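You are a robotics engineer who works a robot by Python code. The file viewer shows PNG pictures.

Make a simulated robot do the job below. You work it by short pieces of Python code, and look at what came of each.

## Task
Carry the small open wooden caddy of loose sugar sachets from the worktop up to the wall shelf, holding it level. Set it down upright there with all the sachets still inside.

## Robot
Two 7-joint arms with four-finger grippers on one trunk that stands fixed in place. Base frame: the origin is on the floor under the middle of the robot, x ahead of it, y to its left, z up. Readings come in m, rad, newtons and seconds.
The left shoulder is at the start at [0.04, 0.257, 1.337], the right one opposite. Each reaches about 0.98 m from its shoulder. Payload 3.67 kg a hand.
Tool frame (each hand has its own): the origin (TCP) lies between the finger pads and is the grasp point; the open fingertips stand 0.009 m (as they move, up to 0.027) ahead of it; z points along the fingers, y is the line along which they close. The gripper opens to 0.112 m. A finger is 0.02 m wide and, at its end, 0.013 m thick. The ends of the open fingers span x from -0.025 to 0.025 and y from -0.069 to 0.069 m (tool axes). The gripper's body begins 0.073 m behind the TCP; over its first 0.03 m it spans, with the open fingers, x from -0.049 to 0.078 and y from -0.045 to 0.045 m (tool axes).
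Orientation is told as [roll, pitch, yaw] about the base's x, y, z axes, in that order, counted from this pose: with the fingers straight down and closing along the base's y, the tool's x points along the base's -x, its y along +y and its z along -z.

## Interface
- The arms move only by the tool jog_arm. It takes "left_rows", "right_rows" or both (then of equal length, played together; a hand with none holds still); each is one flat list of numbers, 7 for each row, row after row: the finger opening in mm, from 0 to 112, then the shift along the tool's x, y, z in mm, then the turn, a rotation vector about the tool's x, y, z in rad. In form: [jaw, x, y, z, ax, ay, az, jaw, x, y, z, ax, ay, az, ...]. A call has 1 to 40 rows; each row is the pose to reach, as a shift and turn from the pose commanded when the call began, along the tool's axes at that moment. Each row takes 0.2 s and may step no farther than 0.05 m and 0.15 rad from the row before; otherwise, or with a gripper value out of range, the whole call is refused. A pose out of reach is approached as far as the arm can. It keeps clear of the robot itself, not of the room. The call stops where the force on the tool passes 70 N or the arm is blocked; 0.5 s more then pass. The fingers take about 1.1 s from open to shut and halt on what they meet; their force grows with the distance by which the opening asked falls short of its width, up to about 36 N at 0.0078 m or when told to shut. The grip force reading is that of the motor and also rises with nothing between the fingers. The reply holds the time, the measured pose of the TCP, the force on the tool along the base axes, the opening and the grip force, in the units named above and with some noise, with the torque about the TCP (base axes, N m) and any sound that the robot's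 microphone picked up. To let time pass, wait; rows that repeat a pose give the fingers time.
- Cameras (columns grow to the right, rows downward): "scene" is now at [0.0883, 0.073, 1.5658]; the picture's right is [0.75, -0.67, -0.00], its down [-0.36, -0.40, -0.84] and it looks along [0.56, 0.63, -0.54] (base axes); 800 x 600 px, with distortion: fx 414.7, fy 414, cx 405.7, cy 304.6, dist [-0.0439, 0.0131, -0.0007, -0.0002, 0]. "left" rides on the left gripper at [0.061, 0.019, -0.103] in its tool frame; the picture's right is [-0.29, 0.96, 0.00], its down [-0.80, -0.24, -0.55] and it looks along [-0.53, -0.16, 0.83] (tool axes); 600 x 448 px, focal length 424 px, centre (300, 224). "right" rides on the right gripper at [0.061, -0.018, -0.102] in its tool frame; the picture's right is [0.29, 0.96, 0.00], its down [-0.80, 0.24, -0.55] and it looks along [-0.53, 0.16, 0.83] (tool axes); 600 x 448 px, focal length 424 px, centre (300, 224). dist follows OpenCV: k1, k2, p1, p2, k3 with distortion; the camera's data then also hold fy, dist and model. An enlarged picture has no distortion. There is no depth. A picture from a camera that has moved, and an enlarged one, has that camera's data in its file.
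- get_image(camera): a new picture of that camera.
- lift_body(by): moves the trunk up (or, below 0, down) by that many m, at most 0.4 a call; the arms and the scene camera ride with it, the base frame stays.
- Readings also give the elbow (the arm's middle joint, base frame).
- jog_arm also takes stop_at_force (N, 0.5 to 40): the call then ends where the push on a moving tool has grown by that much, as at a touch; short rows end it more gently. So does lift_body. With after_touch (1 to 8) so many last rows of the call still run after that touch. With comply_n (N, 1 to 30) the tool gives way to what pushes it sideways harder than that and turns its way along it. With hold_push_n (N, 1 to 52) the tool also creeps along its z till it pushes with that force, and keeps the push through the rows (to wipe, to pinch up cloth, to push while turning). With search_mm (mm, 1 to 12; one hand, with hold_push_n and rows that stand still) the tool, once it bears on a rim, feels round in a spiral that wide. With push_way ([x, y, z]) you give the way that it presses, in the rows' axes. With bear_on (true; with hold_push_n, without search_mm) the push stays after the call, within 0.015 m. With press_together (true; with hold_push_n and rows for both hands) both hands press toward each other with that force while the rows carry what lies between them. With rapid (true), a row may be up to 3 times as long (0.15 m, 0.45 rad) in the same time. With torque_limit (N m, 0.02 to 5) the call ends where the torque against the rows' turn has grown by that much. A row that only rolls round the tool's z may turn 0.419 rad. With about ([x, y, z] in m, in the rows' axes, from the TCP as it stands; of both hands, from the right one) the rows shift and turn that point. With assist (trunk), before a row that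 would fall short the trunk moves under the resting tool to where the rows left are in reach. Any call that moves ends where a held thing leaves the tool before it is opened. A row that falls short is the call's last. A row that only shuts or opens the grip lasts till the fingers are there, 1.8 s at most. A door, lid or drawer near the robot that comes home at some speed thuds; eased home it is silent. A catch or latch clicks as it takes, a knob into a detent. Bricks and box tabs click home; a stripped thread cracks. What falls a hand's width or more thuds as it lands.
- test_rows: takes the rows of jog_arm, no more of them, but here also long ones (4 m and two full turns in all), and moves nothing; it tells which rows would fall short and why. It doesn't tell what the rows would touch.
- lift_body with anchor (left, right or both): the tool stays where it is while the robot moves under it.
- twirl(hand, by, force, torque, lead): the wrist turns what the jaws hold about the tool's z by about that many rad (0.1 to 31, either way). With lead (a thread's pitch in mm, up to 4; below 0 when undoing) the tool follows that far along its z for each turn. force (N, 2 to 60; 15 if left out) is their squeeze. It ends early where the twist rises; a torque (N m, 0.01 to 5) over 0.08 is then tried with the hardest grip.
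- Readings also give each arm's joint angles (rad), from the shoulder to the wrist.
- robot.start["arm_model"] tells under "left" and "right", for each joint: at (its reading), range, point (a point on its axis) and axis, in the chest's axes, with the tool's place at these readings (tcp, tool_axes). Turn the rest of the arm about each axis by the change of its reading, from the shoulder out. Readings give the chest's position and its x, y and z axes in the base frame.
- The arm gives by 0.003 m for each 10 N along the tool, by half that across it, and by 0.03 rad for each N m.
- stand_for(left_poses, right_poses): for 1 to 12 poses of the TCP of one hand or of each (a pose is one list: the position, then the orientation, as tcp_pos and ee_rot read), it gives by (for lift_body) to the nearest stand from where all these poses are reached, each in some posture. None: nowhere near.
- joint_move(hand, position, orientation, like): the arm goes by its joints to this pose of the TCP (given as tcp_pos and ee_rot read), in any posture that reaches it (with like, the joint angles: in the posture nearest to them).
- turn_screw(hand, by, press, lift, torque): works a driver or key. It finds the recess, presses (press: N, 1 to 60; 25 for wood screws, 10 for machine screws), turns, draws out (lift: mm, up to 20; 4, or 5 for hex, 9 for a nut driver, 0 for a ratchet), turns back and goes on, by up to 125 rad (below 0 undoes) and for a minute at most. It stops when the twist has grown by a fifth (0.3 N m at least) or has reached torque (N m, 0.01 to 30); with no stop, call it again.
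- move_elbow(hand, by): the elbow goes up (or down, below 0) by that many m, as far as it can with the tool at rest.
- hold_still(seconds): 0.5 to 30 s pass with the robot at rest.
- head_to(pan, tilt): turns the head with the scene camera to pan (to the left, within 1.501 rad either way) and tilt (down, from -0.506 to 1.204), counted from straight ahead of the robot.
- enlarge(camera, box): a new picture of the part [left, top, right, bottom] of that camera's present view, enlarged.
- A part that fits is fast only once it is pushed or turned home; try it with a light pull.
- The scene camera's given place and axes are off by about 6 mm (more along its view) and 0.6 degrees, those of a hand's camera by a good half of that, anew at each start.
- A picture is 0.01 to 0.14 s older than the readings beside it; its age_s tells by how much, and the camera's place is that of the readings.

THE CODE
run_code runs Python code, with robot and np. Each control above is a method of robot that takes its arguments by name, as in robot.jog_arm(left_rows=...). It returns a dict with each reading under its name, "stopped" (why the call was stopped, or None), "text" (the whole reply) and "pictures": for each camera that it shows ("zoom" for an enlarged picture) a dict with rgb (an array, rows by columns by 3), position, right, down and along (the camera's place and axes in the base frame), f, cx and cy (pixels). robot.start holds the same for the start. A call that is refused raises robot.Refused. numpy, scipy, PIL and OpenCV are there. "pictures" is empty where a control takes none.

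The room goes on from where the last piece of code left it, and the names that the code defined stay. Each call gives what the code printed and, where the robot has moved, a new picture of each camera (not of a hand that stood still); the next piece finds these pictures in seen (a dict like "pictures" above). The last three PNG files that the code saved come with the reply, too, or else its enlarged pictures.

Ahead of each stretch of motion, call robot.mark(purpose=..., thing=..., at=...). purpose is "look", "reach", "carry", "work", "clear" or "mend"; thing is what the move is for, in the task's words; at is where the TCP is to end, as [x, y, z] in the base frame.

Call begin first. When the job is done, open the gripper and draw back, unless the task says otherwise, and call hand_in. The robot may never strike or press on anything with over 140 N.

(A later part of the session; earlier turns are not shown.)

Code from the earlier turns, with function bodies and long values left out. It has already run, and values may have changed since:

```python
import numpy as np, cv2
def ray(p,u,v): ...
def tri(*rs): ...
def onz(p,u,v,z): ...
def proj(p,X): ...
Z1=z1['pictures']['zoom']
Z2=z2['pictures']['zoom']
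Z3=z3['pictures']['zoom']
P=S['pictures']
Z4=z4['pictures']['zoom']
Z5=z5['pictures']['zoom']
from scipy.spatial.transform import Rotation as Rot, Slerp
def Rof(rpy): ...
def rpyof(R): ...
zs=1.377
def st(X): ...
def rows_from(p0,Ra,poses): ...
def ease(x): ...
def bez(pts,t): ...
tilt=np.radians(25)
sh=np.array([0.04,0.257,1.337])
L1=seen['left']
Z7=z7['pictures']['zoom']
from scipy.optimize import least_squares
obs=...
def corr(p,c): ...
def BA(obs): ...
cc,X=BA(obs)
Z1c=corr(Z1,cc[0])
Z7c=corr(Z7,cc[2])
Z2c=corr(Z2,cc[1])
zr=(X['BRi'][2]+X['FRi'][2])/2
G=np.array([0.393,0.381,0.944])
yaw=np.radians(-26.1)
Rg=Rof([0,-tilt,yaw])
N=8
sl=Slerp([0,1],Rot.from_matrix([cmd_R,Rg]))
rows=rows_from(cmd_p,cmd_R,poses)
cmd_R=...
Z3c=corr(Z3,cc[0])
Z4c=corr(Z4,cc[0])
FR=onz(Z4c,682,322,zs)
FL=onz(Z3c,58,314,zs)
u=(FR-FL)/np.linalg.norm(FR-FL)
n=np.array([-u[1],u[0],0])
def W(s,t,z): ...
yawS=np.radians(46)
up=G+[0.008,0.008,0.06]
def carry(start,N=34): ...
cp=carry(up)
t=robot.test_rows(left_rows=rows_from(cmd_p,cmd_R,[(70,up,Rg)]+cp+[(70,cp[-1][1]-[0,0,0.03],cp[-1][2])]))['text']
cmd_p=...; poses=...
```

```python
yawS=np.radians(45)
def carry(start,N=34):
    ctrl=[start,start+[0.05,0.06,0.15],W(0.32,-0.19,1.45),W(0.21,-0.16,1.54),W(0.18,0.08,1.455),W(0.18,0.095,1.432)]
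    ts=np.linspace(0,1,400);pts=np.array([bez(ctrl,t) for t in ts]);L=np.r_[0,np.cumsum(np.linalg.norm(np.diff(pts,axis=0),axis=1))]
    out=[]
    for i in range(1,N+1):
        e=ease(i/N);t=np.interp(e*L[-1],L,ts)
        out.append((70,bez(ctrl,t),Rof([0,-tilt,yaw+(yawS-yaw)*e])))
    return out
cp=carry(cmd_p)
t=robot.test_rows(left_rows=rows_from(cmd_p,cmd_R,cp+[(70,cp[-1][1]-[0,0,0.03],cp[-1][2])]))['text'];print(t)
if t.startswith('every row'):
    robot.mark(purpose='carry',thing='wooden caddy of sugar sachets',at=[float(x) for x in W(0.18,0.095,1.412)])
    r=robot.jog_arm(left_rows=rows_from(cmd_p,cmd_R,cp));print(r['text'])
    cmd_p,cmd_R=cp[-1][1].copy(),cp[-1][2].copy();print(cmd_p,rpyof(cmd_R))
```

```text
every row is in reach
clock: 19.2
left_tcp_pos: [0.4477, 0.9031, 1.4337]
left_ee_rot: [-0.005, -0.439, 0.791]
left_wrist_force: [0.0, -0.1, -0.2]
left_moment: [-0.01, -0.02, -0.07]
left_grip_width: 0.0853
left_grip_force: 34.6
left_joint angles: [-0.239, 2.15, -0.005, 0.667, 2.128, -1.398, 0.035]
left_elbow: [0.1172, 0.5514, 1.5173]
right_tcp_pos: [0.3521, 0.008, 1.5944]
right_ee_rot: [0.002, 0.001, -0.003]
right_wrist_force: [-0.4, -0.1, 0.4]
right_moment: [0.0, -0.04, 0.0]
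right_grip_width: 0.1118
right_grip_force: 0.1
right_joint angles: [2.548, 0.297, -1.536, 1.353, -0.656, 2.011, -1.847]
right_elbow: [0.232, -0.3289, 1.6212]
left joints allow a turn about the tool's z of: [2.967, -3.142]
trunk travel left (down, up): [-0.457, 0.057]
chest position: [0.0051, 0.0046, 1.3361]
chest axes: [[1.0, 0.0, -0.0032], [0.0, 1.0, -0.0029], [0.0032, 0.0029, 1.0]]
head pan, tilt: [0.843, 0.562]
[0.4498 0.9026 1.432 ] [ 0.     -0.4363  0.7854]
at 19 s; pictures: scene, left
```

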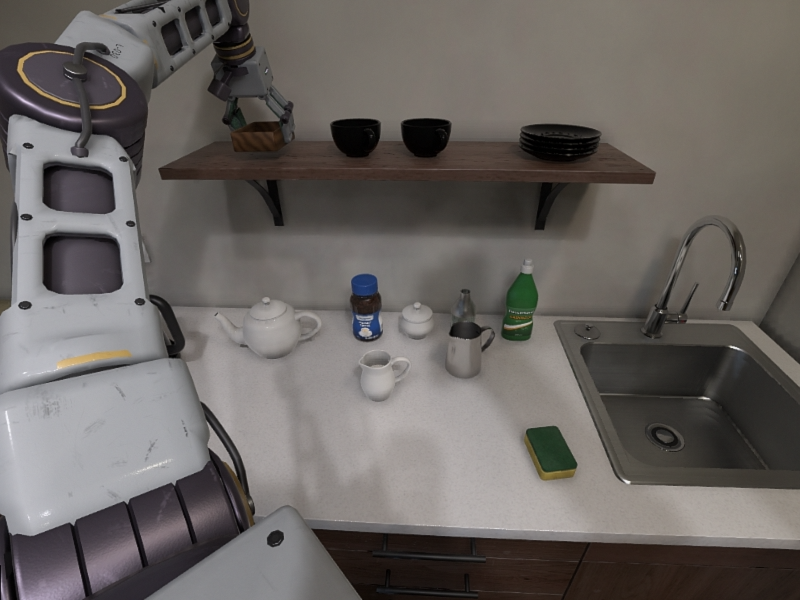

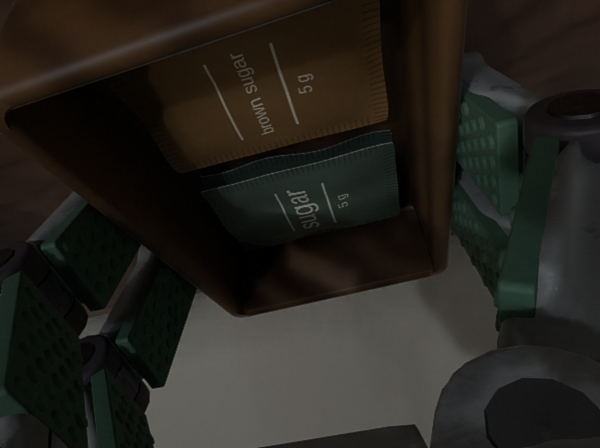

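```python
robot.mark(purpose='carry',thing='wooden caddy of sugar sachets',at=[float(x) for x in W(0.18,0.095,1.412)])
dz=[0.003,0.007,0.011,0.014,0.016,0.018,0.020,0.022,0.024,0.026,0.028,0.030,0.032,0.034]
r=robot.jog_arm(left_rows=rows_from(cmd_p,cmd_R,[(70,cmd_p-[0,0,d],cmd_R) for d in dz]),stop_at_force=4);print(r['text'])
z9=robot.enlarge(camera='scene',box=[180,75,340,195])
```

```text
clock: 21.4
left_tcp_pos: [0.4472, 0.9019, 1.4154]
left_ee_rot: [-0.001, -0.439, 0.789]
left_wrist_force: [0.7, -0.7, -0.5]
left_moment: [0.01, 0.06, 0.04]
left_grip_width: 0.0853
left_grip_force: 35.0
left_joint angles: [-0.182, 2.138, -0.079, 0.749, 2.131, -1.351, 0.065]
left_elbow: [0.1059, 0.5565, 1.5131]
right_tcp_pos: [0.3525, 0.0081, 1.5944]
right_ee_rot: [0.002, 0.001, -0.003]
right_wrist_force: [0.1, 0.3, 0.0]
right_moment: [0.02, 0.02, 0.04]
right_grip_width: 0.1118
right_grip_force: 0.0
right_joint angles: [2.548, 0.297, -1.536, 1.351, -0.656, 2.011, -1.847]
right_elbow: [0.2302, -0.3273, 1.6263]
left joints allow a turn about the tool's z of: [2.967, -2.967]
trunk travel left (down, up): [-0.457, 0.057]
chest position: [0.0052, 0.0045, 1.3361]
chest axes: [[1.0, 0.0, -0.0033], [0.0, 1.0, -0.0028], [0.0033, 0.0028, 1.0]]
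head pan, tilt: [0.843, 0.562]
stopped in row 9 (left hand): the force on the tool changed by as much as was asked; the commanded pose now lies on the row's line, as far along as the tool got
at 21 s; pictures: scene, left, 056_zoom.png
```

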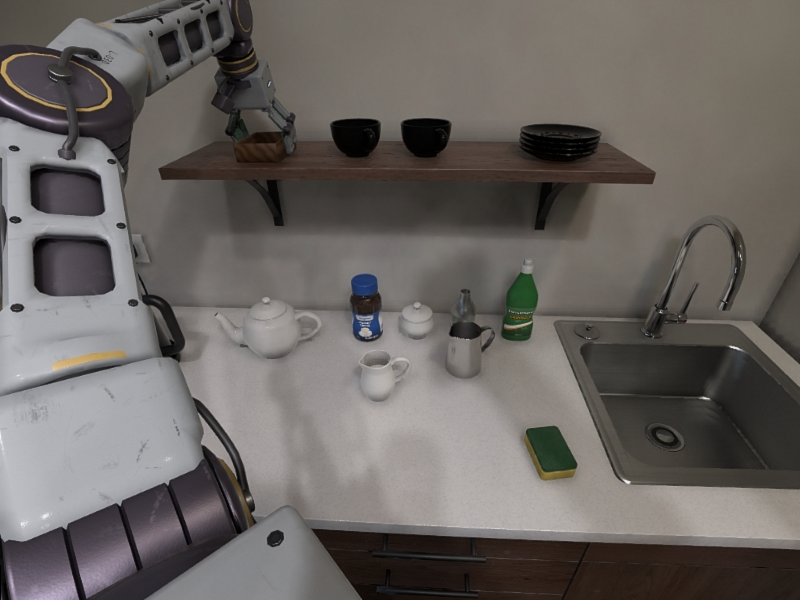

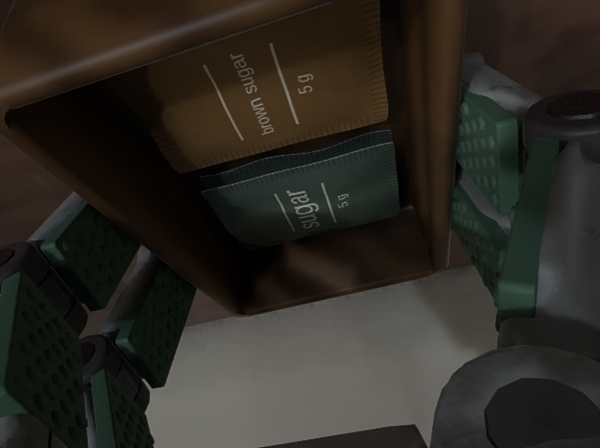

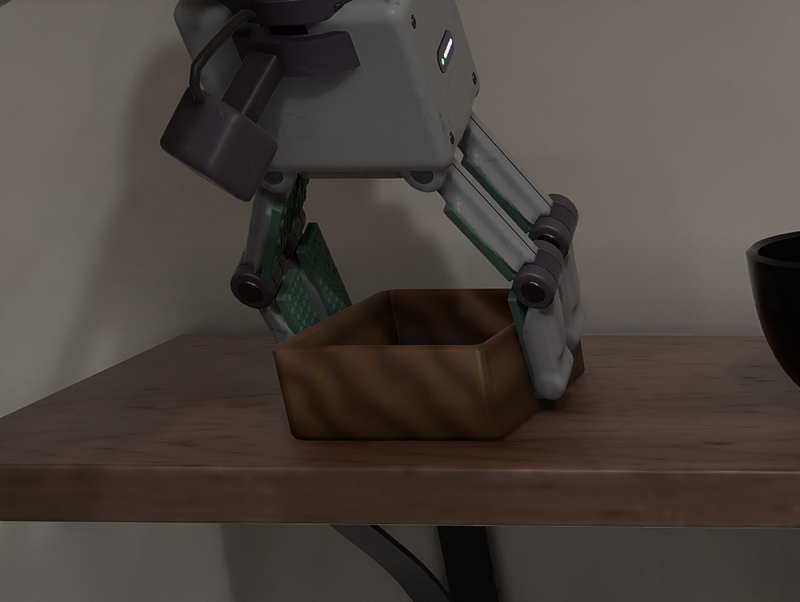

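```python
cmd_p=np.array([cmd_p[0],cmd_p[1],r['left_tcp_pos'][2]])
end=cmd_p-n*0.16+[0,0,0.10]
poses=[(j,cmd_p,cmd_R) for j in (88,100,112)]
N=12
poses+=[(112,bez([cmd_p,cmd_p-n*0.05+[0,0,0.085],end],ease(i/N)),cmd_R) for i in range(1,N+1)]
rows=rows_from(cmd_p,cmd_R,poses)
t=robot.test_rows(left_rows=rows)['text'];print(t)
if t.startswith('every row'):
    robot.mark(purpose='clear',thing='wooden caddy of sugar sachets',at=[float(x) for x in end])
    r=robot.jog_arm(left_rows=rows);print(r['text'])
    cmd_p=end.copy()
    z10=robot.enlarge(camera='scene',box=[180,75,340,195])
    z11=robot.enlarge(camera='left',box=[200,80,480,290])
```

```text
every row is in reach
clock: 25.8
left_tcp_pos: [0.3346, 0.7877, 1.5145]
left_ee_rot: [-0.001, -0.439, 0.789]
left_wrist_force: [-0.5, -0.3, 0.5]
left_moment: [-0.02, 0.02, 0.0]
left_grip_width: 0.1121
left_grip_force: 0.1
left_joint angles: [0.52, 2.293, -0.349, 1.297, 1.995, -1.55, 0.288]
left_elbow: [-0.0444, 0.529, 1.5455]
right_tcp_pos: [0.3523, 0.0079, 1.5944]
right_ee_rot: [0.002, 0.001, -0.003]
right_wrist_force: [-1.0, 1.2, 0.1]
right_moment: [-0.01, 0.02, 0.04]
right_grip_width: 0.1118
right_grip_force: 0.0
right_joint angles: [2.546, 0.295, -1.536, 1.349, -0.658, 2.011, -1.848]
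right_elbow: [0.2328, -0.3284, 1.6259]
left joints allow a turn about the tool's z of: [3.316, -2.793]
trunk travel left (down, up): [-0.457, 0.057]
chest position: [0.0038, 0.0035, 1.3361]
chest axes: [[1.0, 0.0, -0.0025], [0.0, 1.0, -0.0024], [0.0025, 0.0024, 1.0]]
head pan, tilt: [0.843, 0.562]
at 26 s; pictures: scene, left, 060_zoom.png, 061_zoom.png
```

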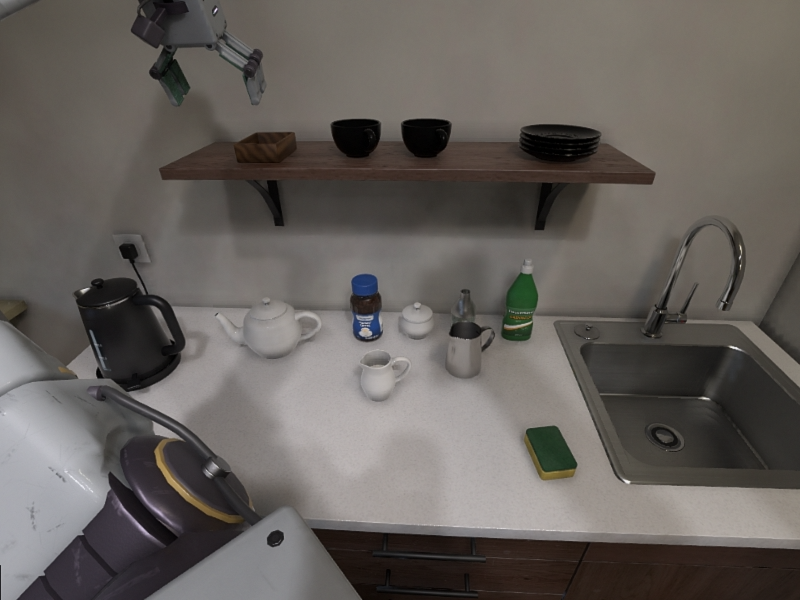

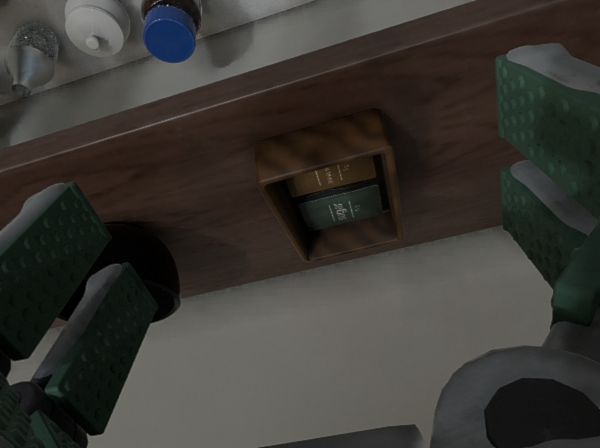

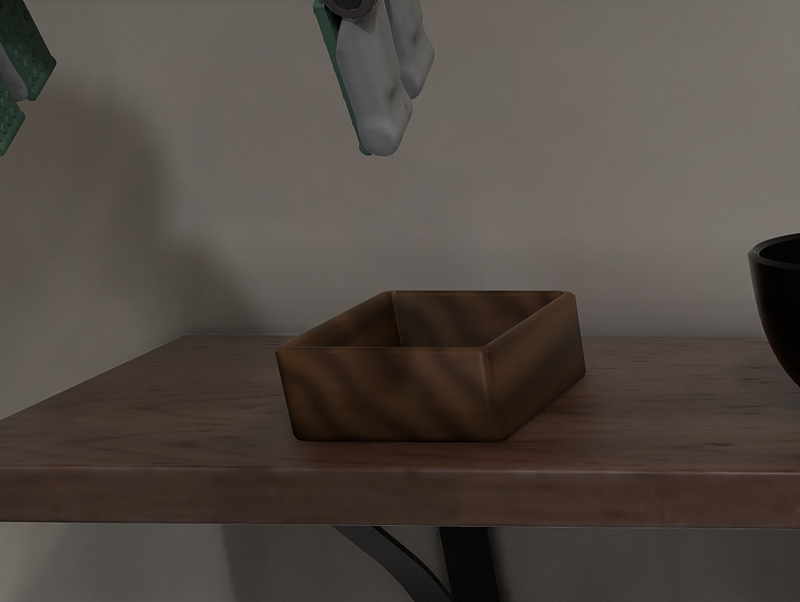

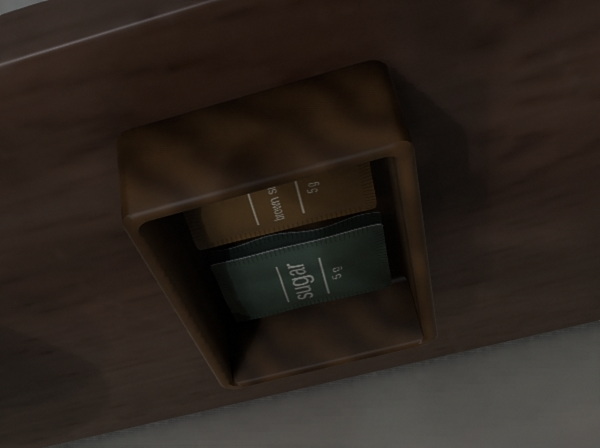

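Request:
hand_in()

```text
Handed in.
```

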